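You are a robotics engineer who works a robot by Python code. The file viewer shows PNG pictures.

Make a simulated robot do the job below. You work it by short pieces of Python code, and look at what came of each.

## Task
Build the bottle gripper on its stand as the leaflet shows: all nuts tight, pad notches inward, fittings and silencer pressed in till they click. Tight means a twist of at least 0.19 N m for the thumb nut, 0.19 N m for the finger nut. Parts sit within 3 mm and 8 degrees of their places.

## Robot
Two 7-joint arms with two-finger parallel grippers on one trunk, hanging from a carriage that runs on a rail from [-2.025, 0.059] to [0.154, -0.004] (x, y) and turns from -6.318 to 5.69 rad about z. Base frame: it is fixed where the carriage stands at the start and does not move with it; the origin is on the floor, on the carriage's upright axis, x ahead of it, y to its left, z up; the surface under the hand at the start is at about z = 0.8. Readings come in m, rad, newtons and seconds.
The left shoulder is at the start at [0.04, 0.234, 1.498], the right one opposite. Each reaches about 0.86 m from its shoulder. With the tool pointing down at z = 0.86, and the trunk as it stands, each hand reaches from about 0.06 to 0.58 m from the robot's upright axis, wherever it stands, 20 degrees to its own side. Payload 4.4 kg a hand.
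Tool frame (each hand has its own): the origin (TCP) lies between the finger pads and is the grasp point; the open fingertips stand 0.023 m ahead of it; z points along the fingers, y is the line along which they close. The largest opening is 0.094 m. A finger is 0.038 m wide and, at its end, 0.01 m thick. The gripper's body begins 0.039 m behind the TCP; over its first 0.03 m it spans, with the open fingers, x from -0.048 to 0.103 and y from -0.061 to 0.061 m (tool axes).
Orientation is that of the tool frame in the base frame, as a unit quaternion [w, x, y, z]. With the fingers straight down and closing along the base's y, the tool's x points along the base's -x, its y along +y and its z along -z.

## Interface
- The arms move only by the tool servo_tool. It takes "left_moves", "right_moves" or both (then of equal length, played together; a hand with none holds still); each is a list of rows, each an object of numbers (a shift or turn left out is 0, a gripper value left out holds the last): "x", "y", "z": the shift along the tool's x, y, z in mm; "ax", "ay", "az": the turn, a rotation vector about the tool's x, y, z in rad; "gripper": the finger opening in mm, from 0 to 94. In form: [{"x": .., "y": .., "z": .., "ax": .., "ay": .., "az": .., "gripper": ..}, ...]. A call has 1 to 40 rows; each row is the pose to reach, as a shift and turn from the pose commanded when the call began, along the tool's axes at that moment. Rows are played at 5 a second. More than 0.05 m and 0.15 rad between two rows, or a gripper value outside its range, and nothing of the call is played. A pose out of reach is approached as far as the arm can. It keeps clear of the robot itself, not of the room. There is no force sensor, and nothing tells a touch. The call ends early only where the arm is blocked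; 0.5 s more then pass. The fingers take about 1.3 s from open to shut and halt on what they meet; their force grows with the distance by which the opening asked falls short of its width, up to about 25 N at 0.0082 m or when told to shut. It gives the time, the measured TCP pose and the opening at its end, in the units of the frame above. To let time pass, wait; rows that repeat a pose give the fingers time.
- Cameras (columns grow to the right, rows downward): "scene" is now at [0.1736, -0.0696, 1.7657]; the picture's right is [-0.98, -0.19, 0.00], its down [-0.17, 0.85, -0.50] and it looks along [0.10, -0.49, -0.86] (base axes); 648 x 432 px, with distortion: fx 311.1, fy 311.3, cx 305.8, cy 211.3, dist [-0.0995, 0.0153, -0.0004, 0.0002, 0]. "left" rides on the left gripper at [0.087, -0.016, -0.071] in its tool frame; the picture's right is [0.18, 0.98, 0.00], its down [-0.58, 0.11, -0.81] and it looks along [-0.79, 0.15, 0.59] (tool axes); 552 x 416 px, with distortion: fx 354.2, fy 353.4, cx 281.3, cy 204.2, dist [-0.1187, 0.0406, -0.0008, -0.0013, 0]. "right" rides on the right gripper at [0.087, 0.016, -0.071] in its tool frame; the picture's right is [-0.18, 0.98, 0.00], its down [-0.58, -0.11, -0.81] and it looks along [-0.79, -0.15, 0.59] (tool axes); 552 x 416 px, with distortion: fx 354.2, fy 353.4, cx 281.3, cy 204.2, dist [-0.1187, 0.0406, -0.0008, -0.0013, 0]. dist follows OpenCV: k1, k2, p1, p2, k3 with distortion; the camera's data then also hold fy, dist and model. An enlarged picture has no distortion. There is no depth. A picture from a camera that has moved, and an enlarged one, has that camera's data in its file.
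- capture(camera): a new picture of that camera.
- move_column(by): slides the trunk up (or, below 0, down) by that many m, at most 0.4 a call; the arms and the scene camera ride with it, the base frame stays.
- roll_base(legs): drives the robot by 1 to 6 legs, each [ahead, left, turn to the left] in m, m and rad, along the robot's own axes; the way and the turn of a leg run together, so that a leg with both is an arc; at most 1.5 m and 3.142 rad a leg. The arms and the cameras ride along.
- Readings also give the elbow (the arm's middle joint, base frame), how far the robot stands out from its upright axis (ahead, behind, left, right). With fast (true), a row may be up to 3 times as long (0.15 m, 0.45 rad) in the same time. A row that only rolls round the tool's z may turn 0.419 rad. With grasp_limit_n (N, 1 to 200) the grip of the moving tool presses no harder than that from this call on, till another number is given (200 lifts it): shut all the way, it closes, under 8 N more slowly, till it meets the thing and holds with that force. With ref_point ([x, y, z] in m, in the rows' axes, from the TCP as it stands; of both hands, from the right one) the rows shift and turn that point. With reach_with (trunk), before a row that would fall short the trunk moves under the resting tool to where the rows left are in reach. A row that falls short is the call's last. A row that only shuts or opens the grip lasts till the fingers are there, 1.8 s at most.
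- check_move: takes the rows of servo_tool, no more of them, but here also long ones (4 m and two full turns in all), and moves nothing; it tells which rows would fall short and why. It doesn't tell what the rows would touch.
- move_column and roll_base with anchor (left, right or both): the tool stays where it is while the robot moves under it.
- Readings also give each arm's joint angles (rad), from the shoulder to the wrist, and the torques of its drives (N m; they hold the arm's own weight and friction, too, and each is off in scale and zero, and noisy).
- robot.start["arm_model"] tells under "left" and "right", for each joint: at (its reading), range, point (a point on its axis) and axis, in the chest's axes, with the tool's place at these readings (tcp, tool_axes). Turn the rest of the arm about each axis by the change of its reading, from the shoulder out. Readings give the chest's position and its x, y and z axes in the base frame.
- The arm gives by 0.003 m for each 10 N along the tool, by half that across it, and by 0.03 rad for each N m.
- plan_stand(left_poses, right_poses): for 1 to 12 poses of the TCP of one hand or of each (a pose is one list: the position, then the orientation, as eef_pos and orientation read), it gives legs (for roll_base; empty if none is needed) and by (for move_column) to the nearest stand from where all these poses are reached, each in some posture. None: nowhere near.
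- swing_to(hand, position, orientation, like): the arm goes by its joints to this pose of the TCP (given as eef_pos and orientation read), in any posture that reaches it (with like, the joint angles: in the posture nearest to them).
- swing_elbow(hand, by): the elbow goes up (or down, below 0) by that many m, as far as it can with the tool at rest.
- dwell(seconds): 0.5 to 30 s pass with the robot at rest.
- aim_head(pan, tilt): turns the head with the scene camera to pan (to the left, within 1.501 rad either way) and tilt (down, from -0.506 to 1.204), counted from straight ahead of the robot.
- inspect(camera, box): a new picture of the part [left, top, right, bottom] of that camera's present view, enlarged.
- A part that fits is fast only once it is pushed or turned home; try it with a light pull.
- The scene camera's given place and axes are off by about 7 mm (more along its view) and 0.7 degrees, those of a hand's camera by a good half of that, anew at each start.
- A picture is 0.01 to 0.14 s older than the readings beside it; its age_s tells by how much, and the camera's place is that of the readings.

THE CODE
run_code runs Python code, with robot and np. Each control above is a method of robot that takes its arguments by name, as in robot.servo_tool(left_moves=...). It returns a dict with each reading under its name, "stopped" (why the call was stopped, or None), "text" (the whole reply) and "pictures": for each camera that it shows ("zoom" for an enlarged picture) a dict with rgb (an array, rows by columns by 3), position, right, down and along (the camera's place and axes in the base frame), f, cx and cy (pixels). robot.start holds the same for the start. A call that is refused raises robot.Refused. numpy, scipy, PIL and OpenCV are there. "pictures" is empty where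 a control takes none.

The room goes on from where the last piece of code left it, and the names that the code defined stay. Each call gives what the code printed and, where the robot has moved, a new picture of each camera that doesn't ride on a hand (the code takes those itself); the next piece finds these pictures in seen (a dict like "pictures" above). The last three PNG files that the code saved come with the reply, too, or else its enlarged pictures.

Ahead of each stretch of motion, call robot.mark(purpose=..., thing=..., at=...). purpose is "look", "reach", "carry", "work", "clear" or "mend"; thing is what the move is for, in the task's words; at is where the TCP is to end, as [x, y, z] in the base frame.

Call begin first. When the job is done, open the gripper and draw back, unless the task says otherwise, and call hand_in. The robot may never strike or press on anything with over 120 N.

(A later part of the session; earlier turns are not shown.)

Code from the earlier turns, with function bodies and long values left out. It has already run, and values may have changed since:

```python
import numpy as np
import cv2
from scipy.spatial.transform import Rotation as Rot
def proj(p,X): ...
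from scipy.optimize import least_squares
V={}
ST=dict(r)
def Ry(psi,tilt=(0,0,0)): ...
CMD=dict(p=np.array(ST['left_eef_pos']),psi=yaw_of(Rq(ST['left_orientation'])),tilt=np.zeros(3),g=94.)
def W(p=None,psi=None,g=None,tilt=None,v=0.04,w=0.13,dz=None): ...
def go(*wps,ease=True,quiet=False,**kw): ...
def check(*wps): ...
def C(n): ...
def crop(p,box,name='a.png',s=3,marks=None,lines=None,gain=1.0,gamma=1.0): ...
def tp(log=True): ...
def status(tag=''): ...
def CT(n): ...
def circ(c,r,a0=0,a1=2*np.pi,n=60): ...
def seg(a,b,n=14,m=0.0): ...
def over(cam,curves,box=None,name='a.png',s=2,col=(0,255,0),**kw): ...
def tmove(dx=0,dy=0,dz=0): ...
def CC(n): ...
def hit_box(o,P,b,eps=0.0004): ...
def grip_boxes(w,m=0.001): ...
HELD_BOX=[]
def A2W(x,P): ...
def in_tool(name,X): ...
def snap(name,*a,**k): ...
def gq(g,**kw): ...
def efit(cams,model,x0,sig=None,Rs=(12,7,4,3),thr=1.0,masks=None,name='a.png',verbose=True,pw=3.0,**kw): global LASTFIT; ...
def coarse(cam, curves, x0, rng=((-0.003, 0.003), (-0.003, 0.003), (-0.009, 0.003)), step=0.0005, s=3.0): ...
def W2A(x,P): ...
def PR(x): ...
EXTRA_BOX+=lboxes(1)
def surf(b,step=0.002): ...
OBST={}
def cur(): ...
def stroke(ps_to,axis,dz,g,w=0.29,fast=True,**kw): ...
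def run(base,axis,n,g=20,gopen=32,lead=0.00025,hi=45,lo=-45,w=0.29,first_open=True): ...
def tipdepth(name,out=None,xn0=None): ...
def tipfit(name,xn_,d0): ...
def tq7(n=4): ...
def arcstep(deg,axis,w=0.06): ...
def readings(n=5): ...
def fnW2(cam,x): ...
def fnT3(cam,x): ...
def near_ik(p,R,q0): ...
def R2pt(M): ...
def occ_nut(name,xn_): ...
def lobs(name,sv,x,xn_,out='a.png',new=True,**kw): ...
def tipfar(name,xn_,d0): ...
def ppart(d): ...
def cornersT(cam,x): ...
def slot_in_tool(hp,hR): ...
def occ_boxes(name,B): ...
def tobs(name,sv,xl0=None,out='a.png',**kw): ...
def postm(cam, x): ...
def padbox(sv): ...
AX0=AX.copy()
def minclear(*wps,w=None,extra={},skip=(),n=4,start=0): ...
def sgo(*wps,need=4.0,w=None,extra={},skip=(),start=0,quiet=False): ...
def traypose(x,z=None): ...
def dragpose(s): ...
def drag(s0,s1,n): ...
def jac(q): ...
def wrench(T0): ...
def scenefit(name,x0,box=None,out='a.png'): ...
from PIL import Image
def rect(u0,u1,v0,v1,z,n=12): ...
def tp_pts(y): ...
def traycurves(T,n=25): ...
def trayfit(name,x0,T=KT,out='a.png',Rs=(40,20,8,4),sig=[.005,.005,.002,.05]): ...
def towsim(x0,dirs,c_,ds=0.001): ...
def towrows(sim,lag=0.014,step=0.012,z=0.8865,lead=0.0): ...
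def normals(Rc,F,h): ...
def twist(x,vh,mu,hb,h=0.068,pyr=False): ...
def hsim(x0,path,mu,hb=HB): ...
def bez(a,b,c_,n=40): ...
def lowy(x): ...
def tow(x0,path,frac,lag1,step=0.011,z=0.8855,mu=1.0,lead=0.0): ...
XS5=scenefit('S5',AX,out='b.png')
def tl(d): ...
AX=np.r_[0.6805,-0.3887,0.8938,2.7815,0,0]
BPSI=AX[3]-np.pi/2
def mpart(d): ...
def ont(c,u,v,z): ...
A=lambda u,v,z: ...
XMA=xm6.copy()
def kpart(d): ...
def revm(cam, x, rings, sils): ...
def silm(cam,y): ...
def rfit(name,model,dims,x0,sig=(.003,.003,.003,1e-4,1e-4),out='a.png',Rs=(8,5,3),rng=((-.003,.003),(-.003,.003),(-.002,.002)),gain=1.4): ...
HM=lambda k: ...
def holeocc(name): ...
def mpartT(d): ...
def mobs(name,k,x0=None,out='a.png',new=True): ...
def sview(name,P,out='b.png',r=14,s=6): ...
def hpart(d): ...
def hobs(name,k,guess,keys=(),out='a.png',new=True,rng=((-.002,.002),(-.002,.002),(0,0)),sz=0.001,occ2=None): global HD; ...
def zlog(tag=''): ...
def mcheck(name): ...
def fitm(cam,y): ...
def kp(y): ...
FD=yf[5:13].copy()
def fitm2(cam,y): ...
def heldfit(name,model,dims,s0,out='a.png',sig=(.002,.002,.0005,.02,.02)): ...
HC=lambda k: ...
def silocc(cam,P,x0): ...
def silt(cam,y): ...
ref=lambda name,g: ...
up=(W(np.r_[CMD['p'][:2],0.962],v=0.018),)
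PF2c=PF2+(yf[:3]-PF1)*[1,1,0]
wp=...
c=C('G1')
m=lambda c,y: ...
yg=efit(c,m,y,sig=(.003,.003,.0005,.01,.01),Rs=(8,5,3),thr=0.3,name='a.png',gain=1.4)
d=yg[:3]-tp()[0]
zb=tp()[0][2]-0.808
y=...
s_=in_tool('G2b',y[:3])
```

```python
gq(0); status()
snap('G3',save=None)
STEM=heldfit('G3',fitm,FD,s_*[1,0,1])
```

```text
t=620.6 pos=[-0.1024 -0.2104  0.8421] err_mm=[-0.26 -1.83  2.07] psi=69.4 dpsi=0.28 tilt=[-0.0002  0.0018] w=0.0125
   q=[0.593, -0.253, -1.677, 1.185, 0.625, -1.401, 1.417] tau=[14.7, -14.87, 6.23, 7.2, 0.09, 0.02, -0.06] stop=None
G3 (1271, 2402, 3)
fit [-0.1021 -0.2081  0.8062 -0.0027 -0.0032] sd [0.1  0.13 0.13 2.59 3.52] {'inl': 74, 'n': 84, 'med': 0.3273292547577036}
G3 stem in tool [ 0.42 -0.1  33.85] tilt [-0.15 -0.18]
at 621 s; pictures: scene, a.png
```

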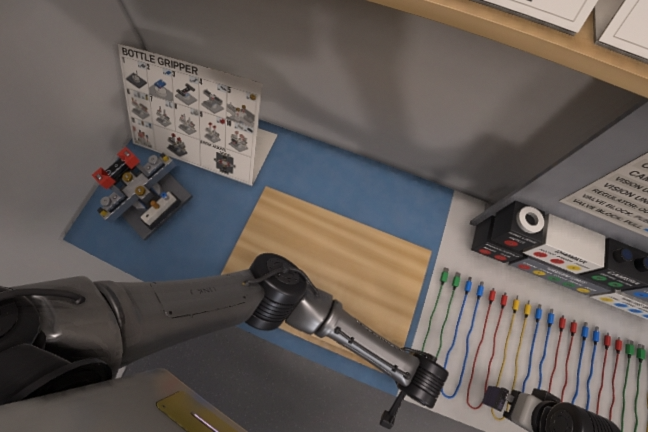

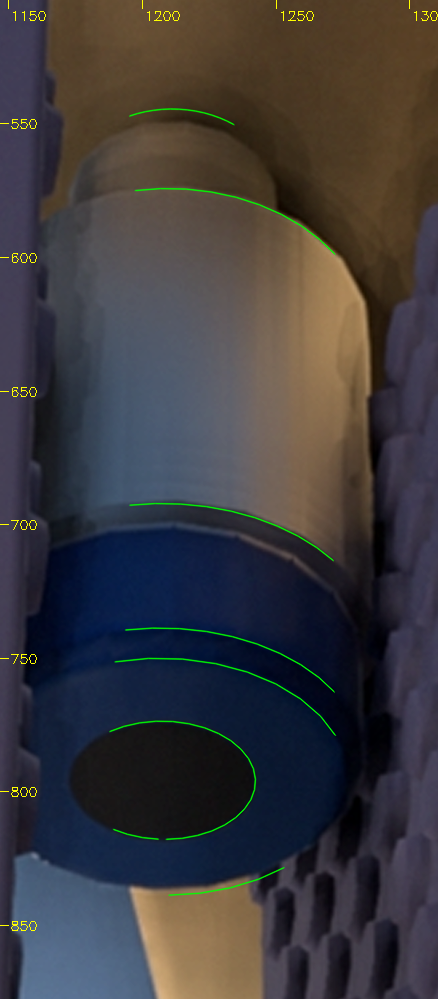

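```python
HELD_BOX[:]=[((-0.007,0.0075),(-0.0075,0.0075),(0.005,0.026)),((-0.004,0.004),(-0.0042,0.004),(0.026,0.034))]
tgt=HC(1)-Ry(BPSI).apply(STEM)
robot.mark(purpose='carry',thing='fitting',at=(tgt-[0,0,0.008]).tolist())
wp=(W(dz=0.03,v=0.02),W([-0.03,-0.245,0.90],v=0.04),W([0.25,-0.33,0.93],v=0.047),W([0.52,-0.325,0.968],v=0.047),W(tgt+[-0.012,0,0.032],v=0.035),W(tgt+[0,0,0.022],v=0.015),W(tgt+[0,0,0.012],v=0.01))
check(*wp)
sgo(*wp,need=4.5,w=0.013,extra={'held':HELD_BOX[0],'stem':HELD_BOX[1]})
def silocc2(cam,P,x0):
    Q=PR(x0).inv().apply(P-x0[:3]); return Q[:,0]<0.02
h=hobs('G4',1,[STEM[0],STEM[1],STEM[2]+0.012],rng=((-.004,.004),(-.004,.004),(0,0)),occ2=silocc2)
crop('G4',[950,0,1550,900],'b.png',1.15,gain=1.3);
```

```text
22 every row is in reach
least clearance ((np.float64(6.0), 'tip+1', 'silencer'), 20, [0.604, -0.325, 0.943])
 t=625.4 pos=[ 0.604  -0.3269  0.9394] err_mm=[ 0.09 -1.43 -0.47] psi=69.4 dpsi=0.17 tilt=[0.     0.0032] w=0.0125
   q=[0.611, 1.592, -1.588, 1.997, 1.044, -0.702, 0.49] tau=[6.14, 20.82, 6.08, 2.13, 0.0, 0.04, -0.02] stop=None
G4 (1271, 2402, 3)
fit [ 0.5913 -0.3563  0.894   1.2118  0.      0.    ] sd [0.11 0.24 0.3  3.31 0.67 0.67] {'inl': 42, 'n': 52, 'med': 0.18998757733208751}
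G4 hole in tool [-0.29 -1.02 45.86]
at 625 s; pictures: scene, a.png, b.png
```

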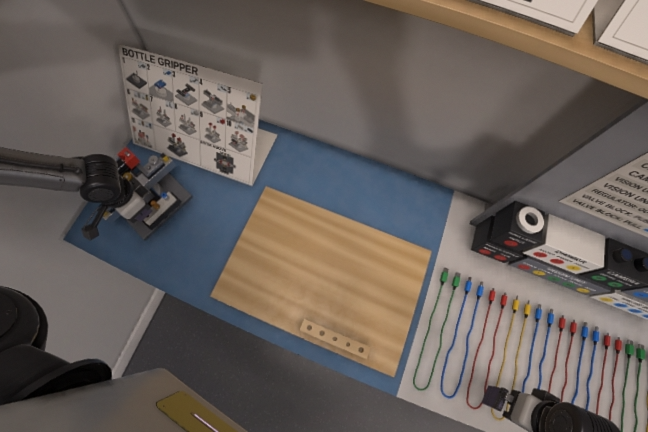

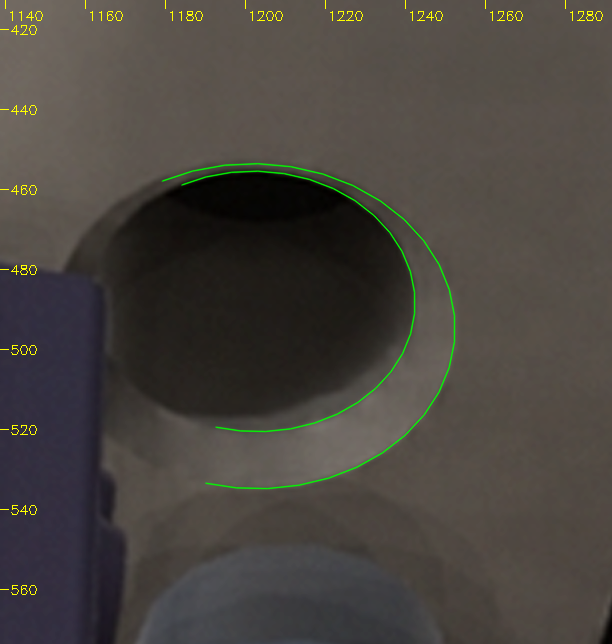

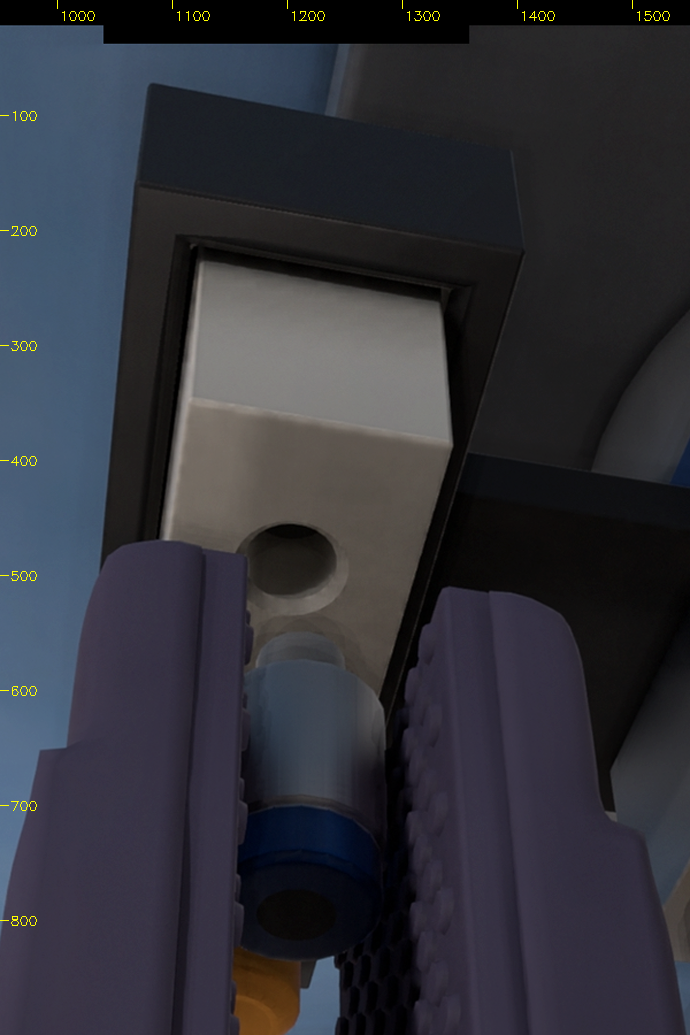

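```python
print(ST['left_elbow'])
def endm(c,y):
    T=lambda P:Rot.from_euler('z',XMA[3]).apply(P)+y[:3]
    L=[seg([.015,-.0105,0],[.015,.0105,0],16,0.08),seg([.015,-.011,0],[.002,-.011,0],12,0.08),seg([.015,-.011,0],[.015,-.011,-.018],12,0.08),seg([.015,.011,0],[.015,.011,-.018],12,0.08),seg([.015,.011,0],[.008,.011,0],8,0.08)]
    return [T(k) for k in L]
def eref(name,g,out='b.png'):
    c=CC(name); y=V[name]['cmd']['p']+Ry(float(V[name]['cmd']['psi'])).apply(g)
    y=y+coarse(c,endm(c,y),y,rng=((-.002,.002),(-.002,.002),(0,0)))
    y=efit(c,endm,y,sig=(.003,.003,.0003),Rs=(6,4,3),thr=0.4,name=out,gain=1.3); s=in_tool(name,y); print(name,'hole by end',(s*1000).round(2)); return s
e4=eref('G4',h,None); offe=h-e4
p0=tp()[0]
go(W(tmove(-0.0002,-0.0005,0.0095),v=0.005))
snap('G5',save=None)
e5=eref('G5',e4-Ry(CMD['psi']).inv().apply(tp()[0]-p0)); print((e5+offe)*1000)
over(CT('G5'),[circ(e5+offe,0.0051),circ(STEM,0.0037)],box=[1100,440,1330,680],s=4,name='a.png',gain=1.5);
```

```text
[0.7347, -0.1744, 1.3608]
fit [ 0.6022 -0.3254  0.894 ] sd [0.03 0.07 0.1 ] {'inl': 33, 'n': 60, 'med': 0.2462892300564592}
G4 hole by end [-0.55 -1.56 45.86]
 t=626.3 pos=[ 0.603  -0.3266  0.9303] err_mm=[-0.32 -1.1  -0.01] psi=69.4 dpsi=0.21 tilt=[-0.001   0.0019] w=0.0125
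   q=[0.6, 1.569, -1.595, 1.976, 1.028, -0.689, 0.504] tau=[7.01, 20.49, 6.62, 2.02, 0.12, -0.01, -0.09] stop=None
G5 (1271, 2402, 3)
fit [ 0.6032 -0.3265  0.8936] sd [0.02 0.07 0.09] {'inl': 46, 'n': 60, 'med': 0.43838209809479456}
G5 hole by end [-0.97  0.2  36.76]
[-0.7028  0.7427 36.7616]
at 626 s; pictures: scene, b.png, a.png
```

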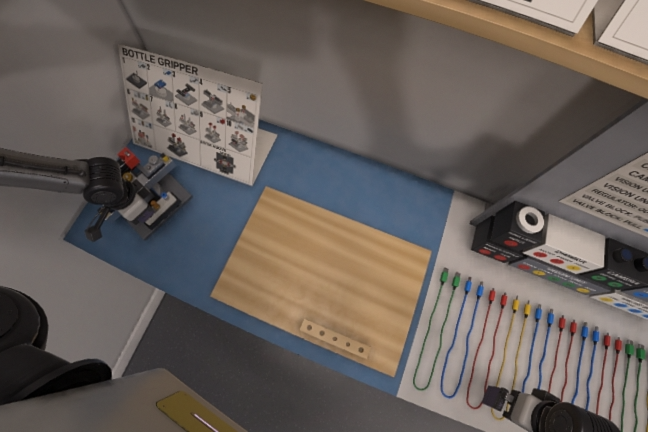

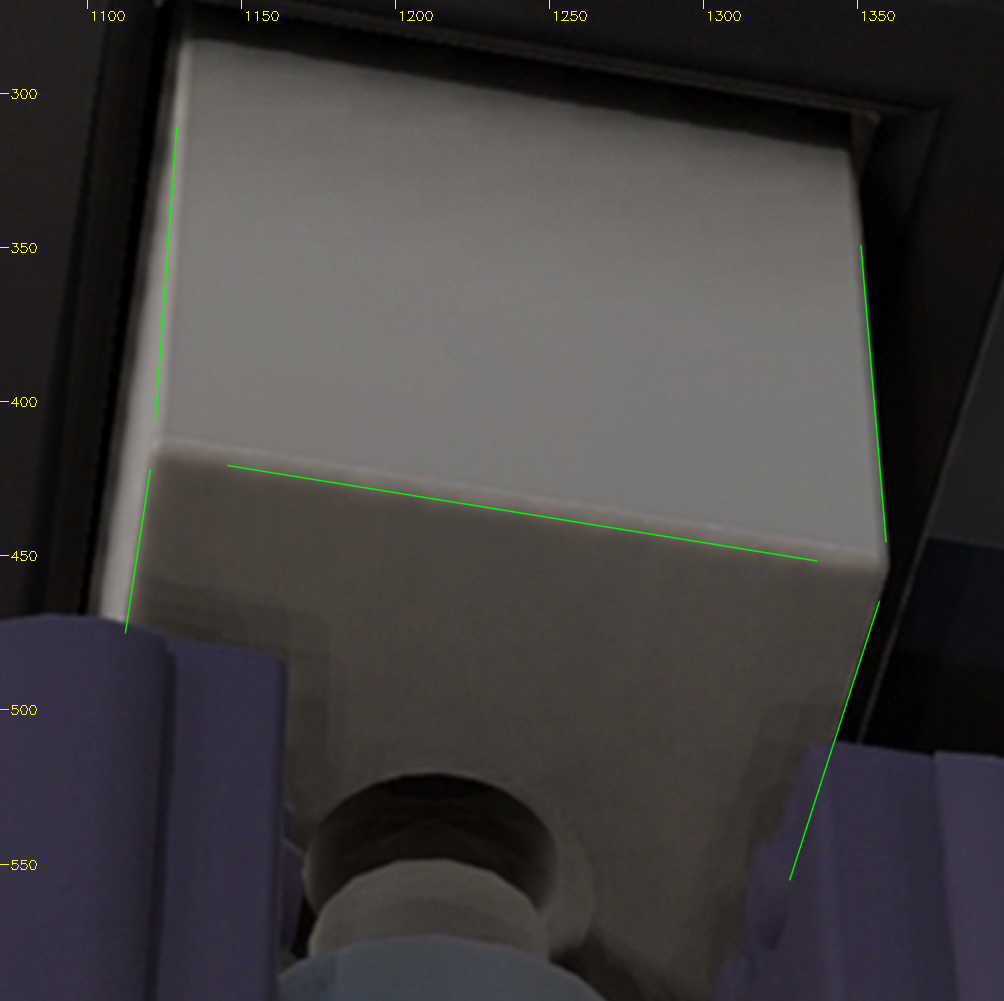

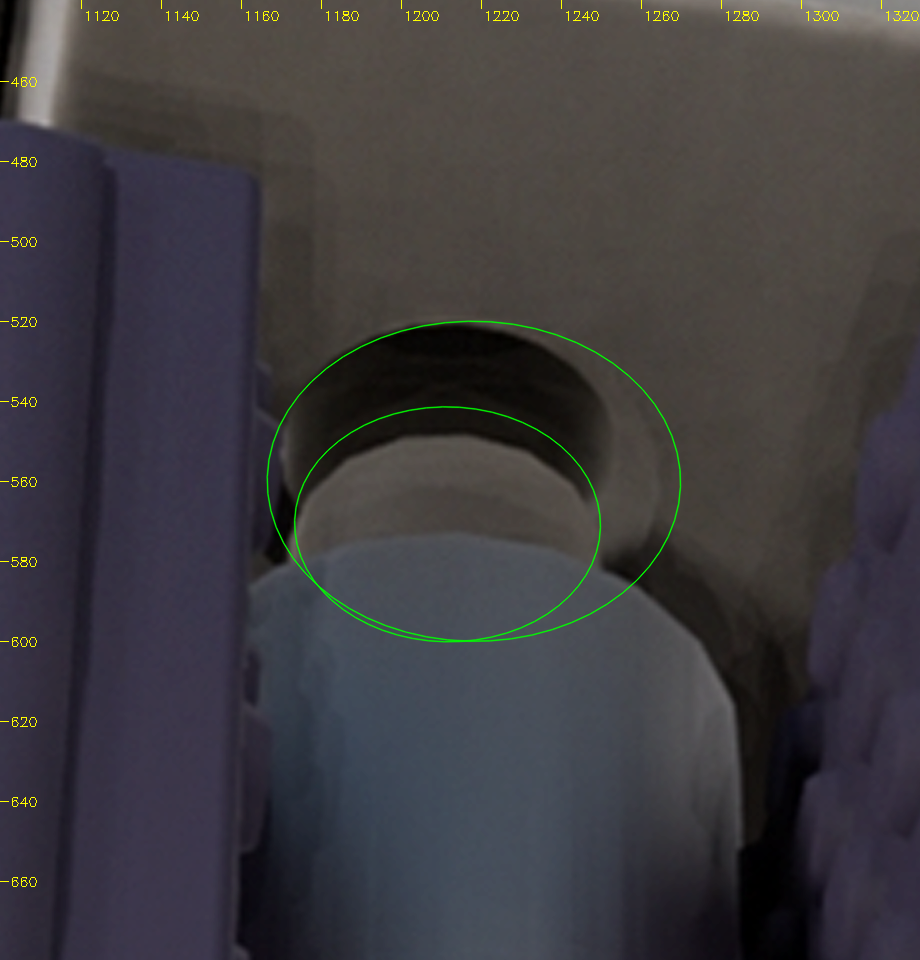

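```python
robot.mark(purpose='work',thing='fitting',at=(CMD['p']-[0,0,0.0105]).tolist())
p0=tp()[0]
go(W(tmove(-0.0004,0.0001,0.0015),v=0.002),W(tmove(-0.0004,0.0001,0.0068),v=0.0025))
TQ0=np.array(ST['left_joint torques'])
snap('G6',save=None)
e6=eref('G6',e5-Ry(CMD['psi']).inv().apply(tp()[0]-p0),out='a.png')
```

```text
t=627.6 pos=[ 0.6018 -0.3257  0.924 ] err_mm=[-1.48  0.19  0.48] psi=69.4 dpsi=0.11 tilt=[ 0.0012 -0.    ] w=0.0125
   q=[0.595, 1.553, -1.599, 1.962, 1.018, -0.684, 0.511] tau=[6.96, 20.14, 6.72, 2.45, 0.01, 0.07, -0.05] stop=None
G6 (1271, 2402, 3)
fit [ 0.6027 -0.3269  0.8931] sd [0.03 0.08 0.09] {'inl': 32, 'n': 60, 'med': 0.4523943012237367}
G6 hole by end [-1.12 -0.19 30.45]
at 628 s; pictures: scene, a.png
```

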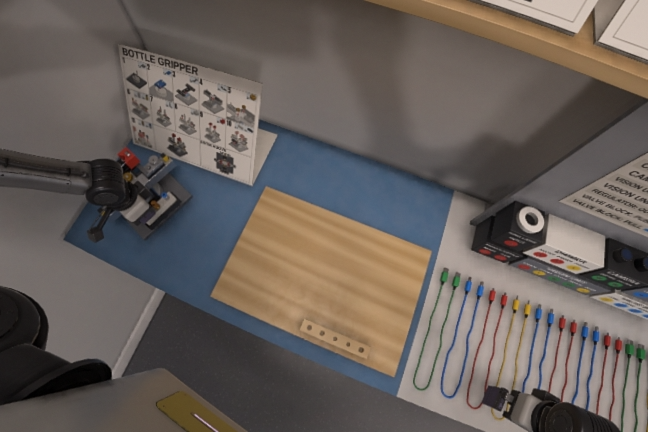

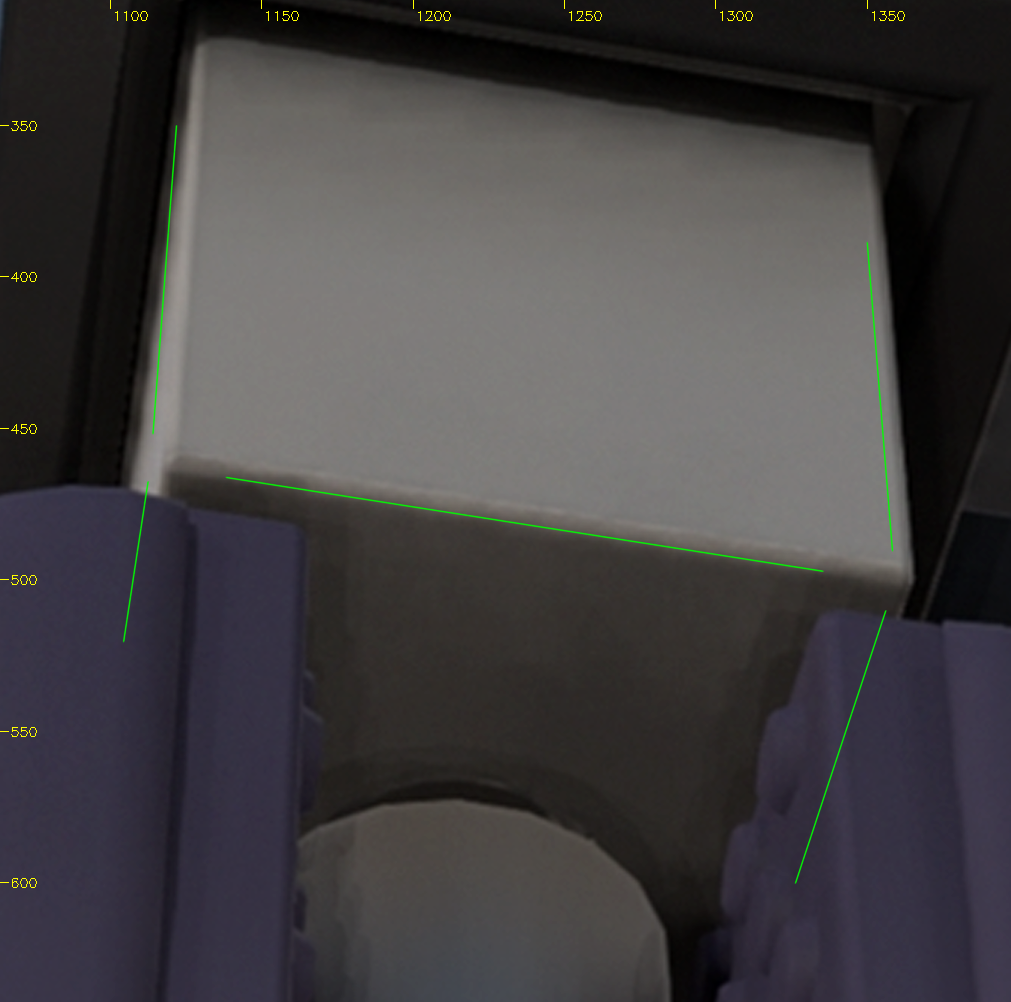

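```python
go(W(tmove(0,0,0.006),v=0.003),quiet=True); zlog()
go(W(tmove(0,0,0.0048),v=0.003),quiet=True); lag=zlog(); zc=CMD['p'][2]+lag
snap('G7',save=None)
if lag>0.0055 and zc<0.921:
    go(W(np.r_[CMD['p'][:2],zc+0.003],v=0.004),quiet=True); zlog('pull')
    snap('G8',save=None)
    Image.fromarray(np.hstack([crop(n,[1060,240,1440,860],None,1.5,gain=1.8) for n in ('G7','G8')])).save('a.png')
else: crop('G7',[1060,240,1440,860],'a.png',1.5,gain=1.8)
```

```text
cmd 917.5 z 921.32 lag 3.78 F [  4.2  -4.4 -16.6] w 0.0125
 cmd 912.7 z 919.53 lag 6.78 F [  4.6  -4.9 -26.8] w 0.0128
G7 (1271, 2402, 3)
pull cmd 922.5 z 922.91 lag 0.38 F [ 2.2 -0.4  3.2] w 0.0125
G8 (1271, 2402, 3)
at 630 s; pictures: scene, a.png
```

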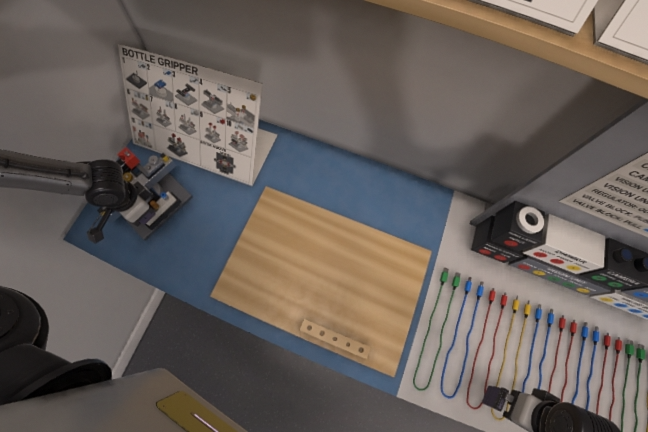

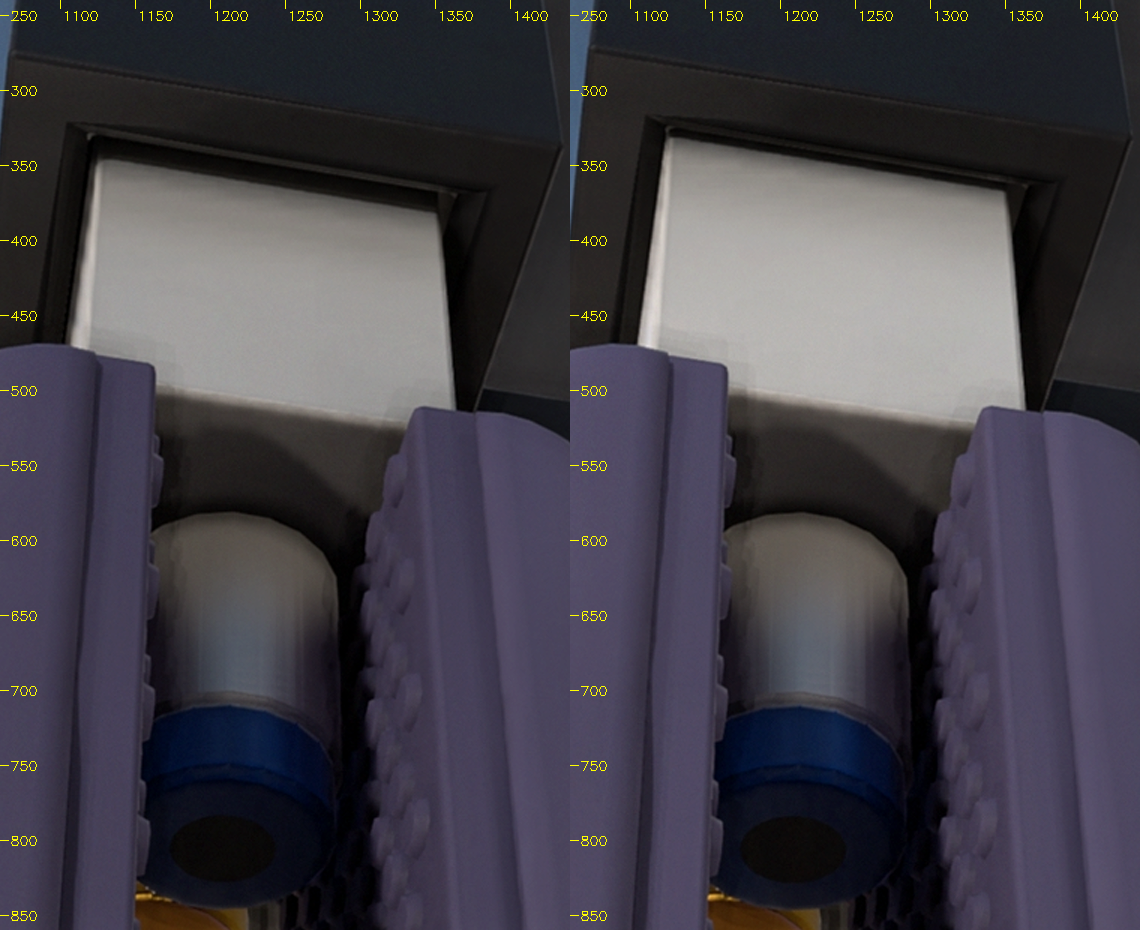

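```python
go(W(np.r_[CMD['p'][:2],0.9172],v=0.003),quiet=True); zlog('down')
vf=W2A(AX,HC(1))[1]
fb=((0.0927-0.0072,0.0927+0.0072),(vf-0.0072,vf+0.0072),(0,0.021)); OBST['fit2']=surf(fb); EXTRA_BOX.append(fb); HELD_BOX[:]=[]
robot.mark(purpose='clear',thing='fitting',at=np.r_[CMD['p'][:2],0.98].tolist())
gq(36)
sgo(W(np.r_[CMD['p'][:2],0.98],v=0.02),need=4)
snap('H1',save=None); crop('H1',[0,0,2402,1271],'a.png',0.55,gain=1.4)
for n in ['U11','U12','U13','W1','W2','W3','W4','W5','W6','Y1','Y2','Y3','Y4','Y5']: print(n,np.round(V[n]['tcp'],3),round(float(np.degrees(V[n]['cmd']['psi']))),V[n]['w'],'ax' in V[n])
```

```text
down cmd 917.2 z 918.75 lag 1.55 F [ 3.9 -0.3 -7.5] w 0.0125
least clearance ((np.float64(5.9), 'tip+1', 'manifold'), 0, [0.603, -0.326, 0.919])
 t=633.0 pos=[ 0.6022 -0.3243  0.9819] err_mm=[-1.15  1.64  1.95] psi=69.4 dpsi=0.23 tilt=[-0.0019  0.0035] w=0.0354
   q=[0.688, 1.682, -1.587, 2.093, 1.108, -0.77, 0.447] tau=[5.03, 18.81, 6.82, 1.76, -0.02, 0.09, -0.11] stop=None
H1 (1271, 2402, 3)
U11 [ 0.741 -0.307  0.951] 203 0.0234 True
U12 [ 0.732 -0.3    0.949] 273 0.0321 False
U13 [ 0.742 -0.308  0.943] 200 0.0226 False
W1 [ 0.33  -0.286  0.875] 21 0.0534 False
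W2 [ 0.328 -0.285  0.841] 21 0.0377 False
W3 [ 0.682 -0.419  1.044] 65 0.0377 True
W4 [ 0.68  -0.421  1.04 ] 65 0.0377 True
W5 [ 0.68  -0.421  1.032] 65 0.0377 True
W6 [ 0.681 -0.421  1.009] 65 0.0377 True
Y1 [ 0.468 -0.339  1.005] 54 0.0609 False
Y2 [ 0.472 -0.341  1.002] 54 0.0624 True
Y3 [ 0.483 -0.349  1.052] 53 0.0624 True
Y4 [ 0.46  -0.47   0.916] -30 0.0525 True
Y5 [ 0.488 -0.48   0.89 ] -17 0.0432 True
at 633 s; pictures: scene, a.png
```

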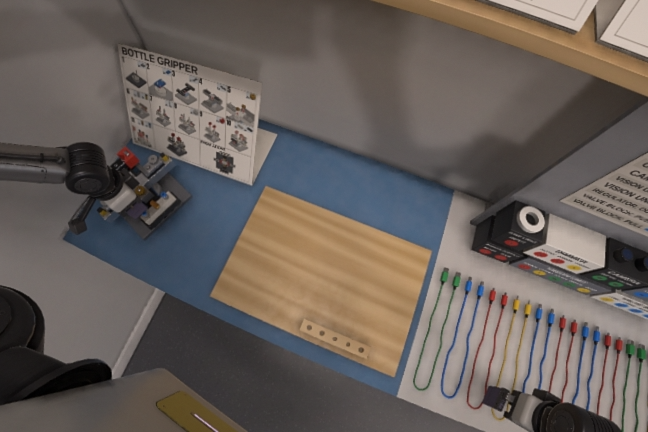

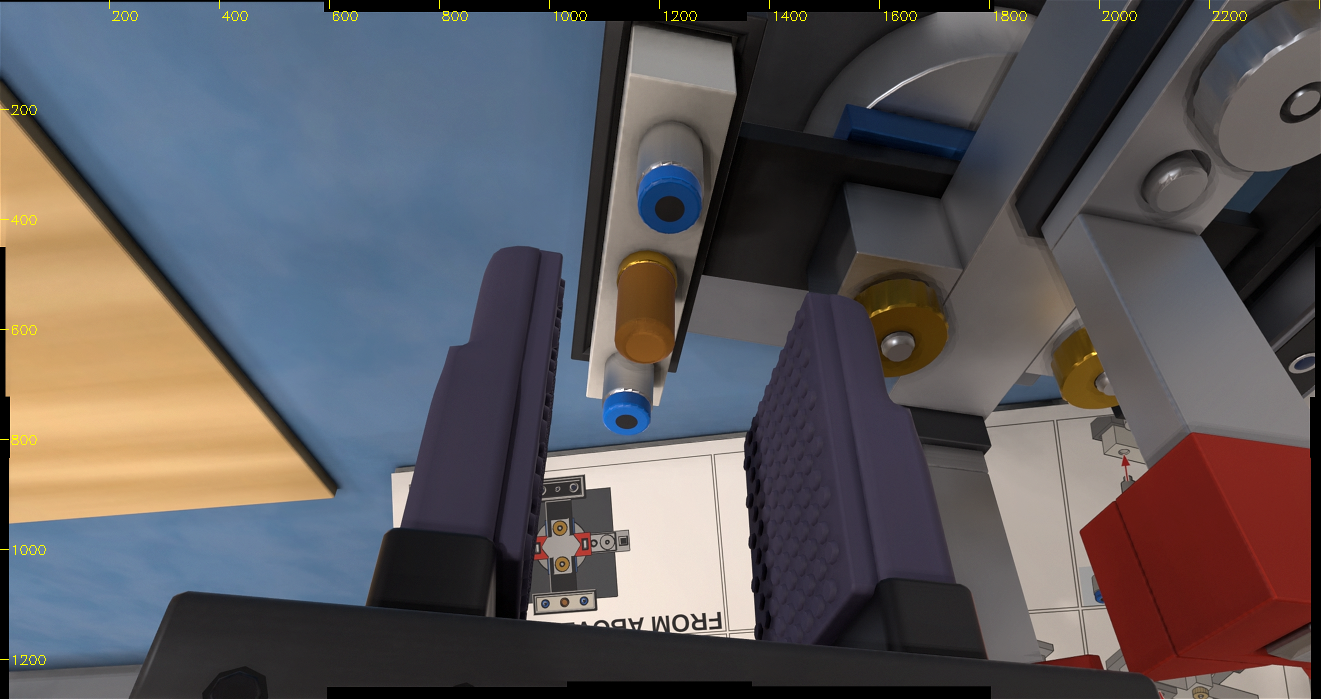

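```python
NUTS={'t+':(0.03,0,0.0142),'t-':(-0.03,0,0.0142),'f+':(0,0.079,0.0342),'f-':(0,-0.079,0.0342)}
def rectify(cam,x,ctr,R=0.018,n=300,gain=1.4):
    g=np.linspace(-R,R,n); U,Vv=np.meshgrid(g,g[::-1]); P=np.c_[U.ravel()+ctr[0],Vv.ravel()+ctr[1],np.full(n*n,ctr[2])]
    uv=proj(cam,A2W(x,P)).astype(np.float32).reshape(n,n,2)
    return np.clip(cv2.remap(cam['rgb'],uv[...,0],uv[...,1],cv2.INTER_CUBIC)*gain,0,255).astype(np.uint8)
rows=[]
for n in ['W3','W6','Y2','Y3','B4','B6']:
    x=V[n]['ax']; im=np.hstack([rectify(CC(n),x,c_,n=220) for c_ in NUTS.values()]); im=np.ascontiguousarray(im); cv2.putText(im,n,(2,15),0,0.6,(255,255,0),1); rows.append(im)
Image.fromarray(np.vstack(rows)).save('a.png')
print(V['SI']['rgb'].shape, V['SI'].get('tcp'))
rows=[]
for n,x in [('SI',AX0),('S5',XS5),('S10',np.r_[0.6815,-0.3887,0.8938,2.7823,0,0])]:
    im=np.hstack([rectify(C(n),x,c_,n=300) for c_ in NUTS.values()]); im=np.ascontiguousarray(im); cv2.putText(im,n,(2,15),0,0.6,(255,255,0),1); rows.append(im)
Image.fromarray(np.vstack(rows)).save('b.png')
```

```text
(1528, 2176, 3) [ 0.7425 -0.3055  0.9431]
at 633 s; pictures: a.png, b.png
```

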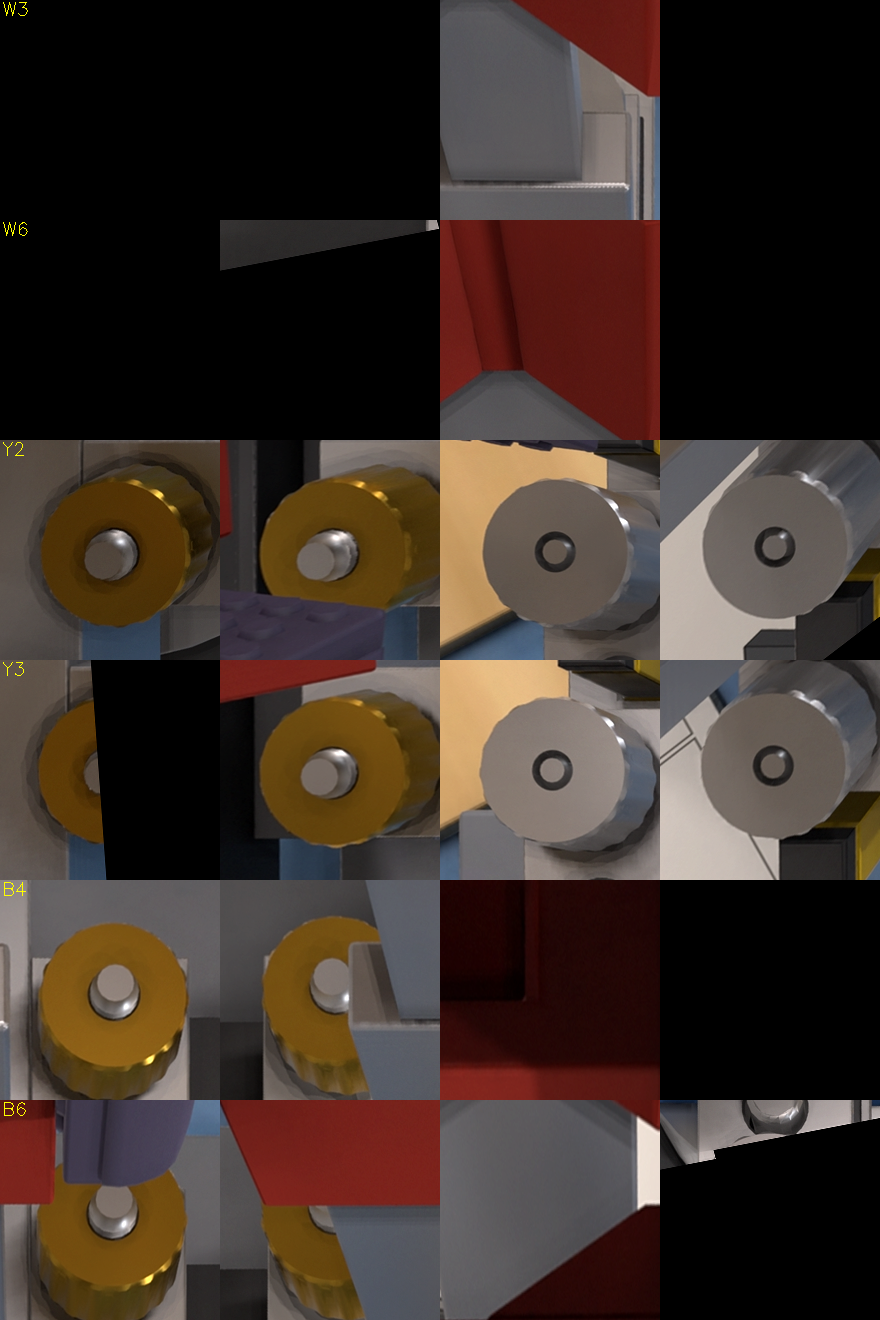

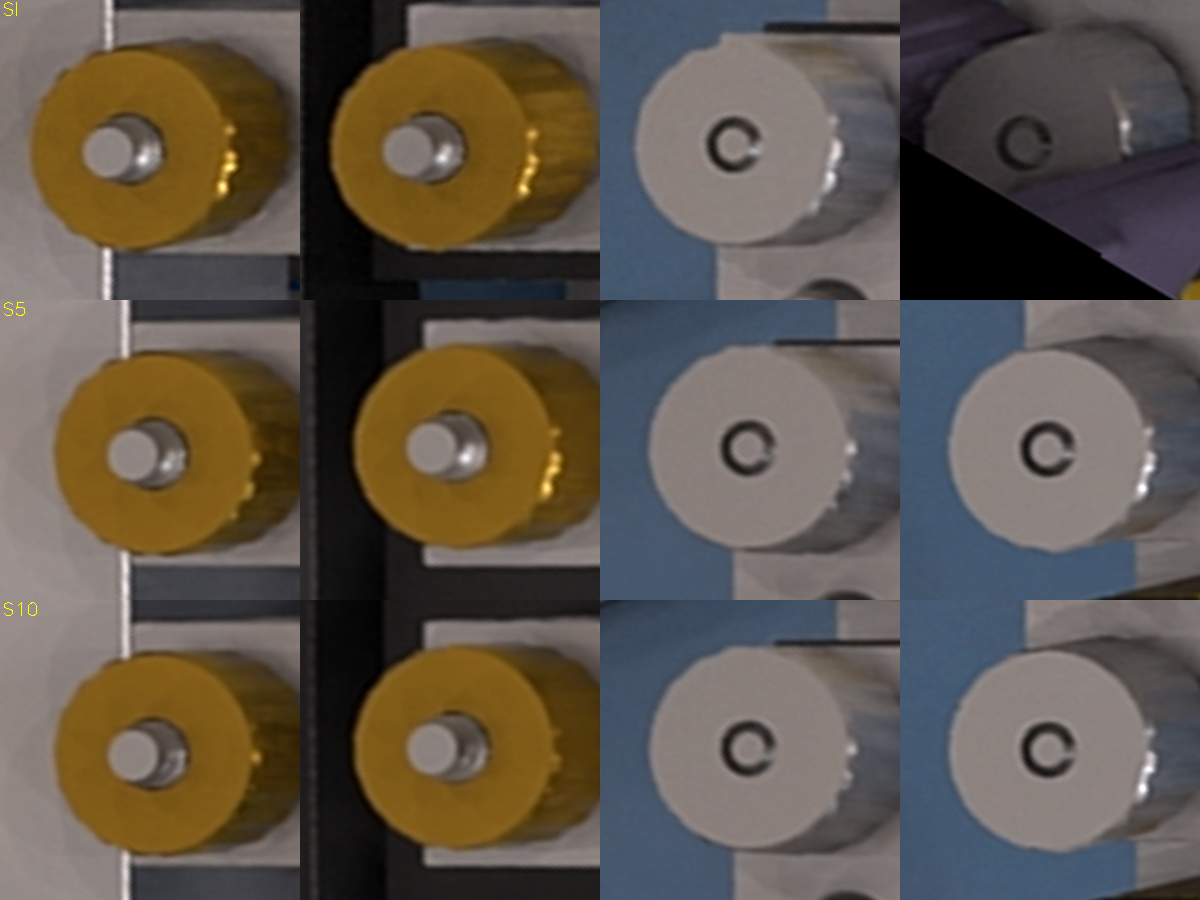

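```python
names=list(V.keys()); print(len(names))
def nutvis(n,k):
    p=V[n]
    if 'ax' not in p or 'cmd' not in p or p['rgb'].shape[1]!=2402: return None
    c=CC(n); x=p['ax']; P=circ(NUTS[k],0.013,n=24); Pw=A2W(x,P); uv=proj(c,Pw)
    if ((Pw-c['position'])@c['along']).min()<0.02: return None
    ok=(uv[:,0]>20)&(uv[:,0]<2380)&(uv[:,1]>40)&(uv[:,1]<1250)
    Rt=Ry(float(p['cmd']['psi']),p['cmd']['tilt']); Pt=Rt.inv().apply(Pw-p['cmd']['p'])
    for b in grip_boxes(p['w'])+p.get('hb',[]): ok&=~hit_box(CT(n)['position'],Pt,b,0)
    return ok.mean()
for k in NUTS:
    print(k,[(n,round(v,1)) for n in names for v in [nutvis(n,k)] if v and v>0.6])
print(names[-150:])
```

```text
177
t+ [('LB', np.float64(1.0)), ('LW', np.float64(1.0)), ('M3', np.float64(1.0)), ('M4', np.float64(1.0)), ('M7', np.float64(1.0)), ('Q3', np.float64(0.7)), ('Y2', np.float64(1.0)), ('B4', np.float64(1.0)), ('B5', np.float64(1.0))]
t- [('LB', np.float64(1.0)), ('LW', np.float64(1.0)), ('M9', np.float64(1.0)), ('T9', np.float64(0.7)), ('T10', np.float64(0.7)), ('T11', np.float64(0.7)), ('Y2', np.float64(0.6)), ('Y3', np.float64(1.0)), ('Y4', np.float64(1.0)), ('Y5', np.float64(0.7)), ('B4', np.float64(1.0)), ('B5', np.float64(1.0)), ('K3', np.float64(1.0)), ('K4', np.float64(1.0)), ('K5', np.float64(1.0))]
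f+ [('LB', np.float64(1.0)), ('M8', np.float64(0.7)), ('M13', np.float64(0.6)), ('R3', np.float64(1.0)), ('R4', np.float64(1.0)), ('R5', np.float64(1.0)), ('T3', np.float64(0.9)), ('T4', np.float64(0.8)), ('T5', np.float64(0.7)), ('T6', np.float64(0.7)), ('T7', np.float64(0.7)), ('T9', np.float64(1.0)), ('T10', np.float64(1.0)), ('T11', np.float64(1.0)), ('W3', np.float64(0.8)), ('W4', np.float64(0.6)), ('Y2', np.float64(1.0)), ('Y3', np.float64(1.0))]
f- [('Q3', np.float64(0.8)), ('Q4', np.float64(0.8)), ('Q5', np.float64(0.7)), ('Q6', np.float64(1.0)), ('U6', np.float64(0.9)), ('U7', np.float64(0.9)), ('U8', np.float64(0.9)), ('U9', np.float64(0.7)), ('U11', np.float64(0.6)), ('Y2', np.float64(1.0)), ('Y3', np.float64(1.0))]
['LP', 'LP2', 'LQ', 'LR', 'LS', 'LT', 'LU', 'SE', 'LV', 'LW', 'LX', 'LY', 'M1', 'M2', 'M3', 'M4', 'M5', 'M6', 'M7', 'M8', 'M9', 'M10', 'M11', 'M12', 'M13', 'N1', 'N2', 'N3', 'N4', 'N5', 'N6', 'N7', 'P1', 'P2', 'P3', 'P4', 'P5', 'P6', 'P7', 'P8', 'P9', 'P10', 'Q1', 'Q2', 'Q3', 'Q4', 'Q5', 'Q6', 'SF', 'R1', 'R2', 'R3', 'R4', 'R5', 'R6', 'R7', 'R8', 'R9', 'R10', 'SG', 'SH', 'S1', 'S2', 'S3', 'S4', 'S5', 'S6', 'S7', 'S8', 'S9', 'S10', 'S11', 'S12', 'S13', 'S14', 'T1', 'T2', 'T3', 'T4', 'T5', 'T6', 'T7', 'T8', 'T9', 'T10', 'T11', 'T12', 'U1', 'U2', 'U3', 'U4', 'U5', 'U6', 'U7', 'U8', 'U9', 'U10', 'U11', 'U12', 'U13', 'SI', 'W1', 'W2', 'W3', 'W4', 'W5', 'W6', 'Y1', 'SJ', 'Y2', 'Y3', 'SK', 'Y4', 'Y5', 'SL', 'Z0', 'Z1', 'B1', 'B2', 'B3', 'B4', 'B5', 'B6', 'B7', 'K1', 'K2', 'K3', 'K4', 'K5', 'SM', 'N8', 'F1', 'F2', 'F2b', 'F3', 'F4', 'F5', 'F6', 'F7', 'F8', 'G1', 'G2', 'G2b', 'G3', 'G4', 'G5', 'G6', 'G7', 'G8', 'H1']
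at 633 s; pictures: none, as the robot has not moved
```

```python
from scipy.ndimage import map_coordinates, gaussian_filter
def knurl(cam,x,k,N=None,show=False):
    ctr=np.array(NUTS[k],float); n=600; R=0.018; im=rectify(cam,x,ctr,R=R,n=n,gain=1.0).astype(np.float32); im=gaussian_filter(im,(2,2,0)); sc=(n-1)/(2*R)
    o=W2A(x,cam['position'])-ctr; a0=np.arctan2(o[1],o[0])+np.pi
    th=a0+np.radians(np.arange(-75,75.1,0.5)); c0=np.zeros(2)
    for it,(lo,hi) in enumerate([(0.0100,0.0150),(0.0108,0.0132),(0.0112,0.0128)]):
        r=np.arange(lo,hi,0.00002); X=c0[0]+r[None]*np.cos(th)[:,None]; Y=c0[1]+r[None]*np.sin(th)[:,None]
        S=np.stack([map_coordinates(im[...,ch],[(R-Y)*sc,(X+R)*sc],order=1) for ch in range(3)],-1); G=np.linalg.norm(np.gradient(S,axis=1),axis=2); G=gaussian_filter(G,(0.7,2))
        re=r[G.argmax(1)]; P=c0+re[:,None]*np.c_[np.cos(th),np.sin(th)]
        s=least_squares(lambda y:(np.linalg.norm(P-y,axis=1)-0.0119)*1e3,c0,loss='cauchy',f_scale=0.15,x_scale=0.001); c0=s.x
    a=np.unwrap(np.arctan2(*(P-c0).T[::-1])); d=(np.linalg.norm(P-c0,axis=1)-0.0119)*1e3; out={}
    ok=np.abs(d)<0.45
    for N_ in ([N] if N else range(14,27)):
        A=np.c_[np.cos(N_*a),np.sin(N_*a),np.ones_like(a),np.cos(a),np.sin(a)]; q=least_squares(lambda q:(A@q-d)[ok],np.zeros(5),loss='cauchy',f_scale=0.06).x
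        out[N_]=(round(float(np.hypot(q[0],q[1])),3),round(float(np.degrees(np.arctan2(q[1],q[0]))/N_%(360/N_)),1),round(ok.mean(),2))
    return out,im.astype(np.uint8)
print(knurl(CC('Y3'),V['Y3']['ax'],'f+')[0])
print(knurl(CC('K3'),V['K3']['ax'],'t-')[0])
```

```text
{14: (0.013, 21.3, np.float64(1.0)), 15: (0.028, 19.1, np.float64(1.0)), 16: (0.074, 5.3, np.float64(1.0)), 17: (0.115, 14.5, np.float64(1.0)), 18: (0.111, 1.7, np.float64(1.0)), 19: (0.064, 10.0, np.float64(1.0)), 20: (0.017, 15.8, np.float64(1.0)), 21: (0.016, 2.9, np.float64(1.0)), 22: (0.014, 13.2, np.float64(1.0)), 23: (0.027, 6.2, np.float64(1.0)), 24: (0.02, 14.3, np.float64(1.0)), 25: (0.021, 9.5, np.float64(1.0)), 26: (0.025, 2.6, np.float64(1.0))}
{14: (0.007, 10.0, np.float64(1.0)), 15: (0.008, 17.0, np.float64(1.0)), 16: (0.009, 21.4, np.float64(1.0)), 17: (0.006, 3.8, np.float64(1.0)), 18: (0.003, 2.7, np.float64(1.0)), 19: (0.007, 4.0, np.float64(1.0)), 20: (0.004, 6.6, np.float64(1.0)), 21: (0.002, 17.0, np.float64(1.0)), 22: (0.005, 2.0, np.float64(1.0)), 23: (0.006, 1.5, np.float64(1.0)), 24: (0.01, 2.4, np.float64(1.0)), 25: (0.007, 3.8, np.float64(1.0)), 26: (0.004, 1.1, np.float64(1.0))}
at 633 s; pictures: none, as the robot has not moved
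```

```python
def unwrapnut(n,k,rng=(0,360)):
    c=CC(n); x=V[n]['ax']; ctr=np.array(NUTS[k],float)
    # centre from the top disc
    o=W2A(x,c['position'])-ctr; a0=np.degrees(np.arctan2(o[1],o[0]))%360
    im=rectify(c,x,ctr,R=0.018,n=600,gain=1.0).astype(np.float32); im=gaussian_filter(im,(2,2,0)); sc=599/0.036; c0=np.zeros(2); th=np.radians(a0+180+np.arange(-100,100,1.))
    for lo,hi in [(0.0100,0.0145),(0.0108,0.0130),(0.0113,0.0126)]:
        r=np.arange(lo,hi,0.00002); X=c0[0]+r[None]*np.cos(th)[:,None]; Y=c0[1]+r[None]*np.sin(th)[:,None]
        S=np.stack([map_coordinates(im[...,ch],[(0.018-Y)*sc,(X+0.018)*sc],order=1) for ch in range(3)],-1); G=np.linalg.norm(np.gradient(S,axis=1),axis=2)
        P=c0+r[G.argmax(1)][:,None]*np.c_[np.cos(th),np.sin(th)]; c0=least_squares(lambda y:(np.linalg.norm(P-y,axis=1)-0.0119)*1e3,c0,loss='cauchy',f_scale=0.15,x_scale=0.001).x
    A=np.radians(np.arange(rng[0],rng[1],(rng[1]-rng[0])/1300)); Z=np.linspace(0.003,-0.014,130); AA,ZZ=np.meshgrid(A,Z)
    P=np.c_[ctr[0]+c0[0]+0.0123*np.cos(AA.ravel()),ctr[1]+c0[1]+0.0123*np.sin(AA.ravel()),ctr[2]+ZZ.ravel()]
    uv=proj(c,A2W(x,P)).astype(np.float32).reshape(130,-1,2); out=np.clip(cv2.remap(c['rgb'],uv[...,0],uv[...,1],cv2.INTER_CUBIC)*1.7,0,255).astype(np.uint8)
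    out[:,np.cos(A-np.radians(a0))<0.15]=0; out=np.ascontiguousarray(out)
    for a in range(int(np.ceil(rng[0]/20)*20),rng[1],20):
        u=int((a-rng[0])/(rng[1]-rng[0])*1300); cv2.line(out,(u,0),(u,14),(0,255,0),1); cv2.line(out,(u,118),(u,130),(0,255,0),1)
    cv2.putText(out,f'{n} {k} {a0:.0f} {c0[0]*1e3:.1f},{c0[1]*1e3:.1f}',(2,70),0,0.45,(255,255,0),1); return out
Image.fromarray(np.vstack([unwrapnut(n,'t+',(130,370)) for n in ('LW','M7','Q3','Y2','B4','B5','M3','M4')])).save('a.png')
Image.fromarray(np.vstack([unwrapnut(n,'t-',(130,370)) for n in ('LW','M9','T9','T10','Y4','B4','K3','K5')])).save('b.png')
Image.fromarray(np.vstack([unwrapnut(n,'f+',(-180,180)) for n in ('T3','T9','T10','T11','Y2','Y3')]+[unwrapnut(n,'f-',(-180,180)) for n in ('U11','Y2','Y3')])).save('c.png')
```

```text
at 633 s; pictures: a.png, b.png, c.png
```

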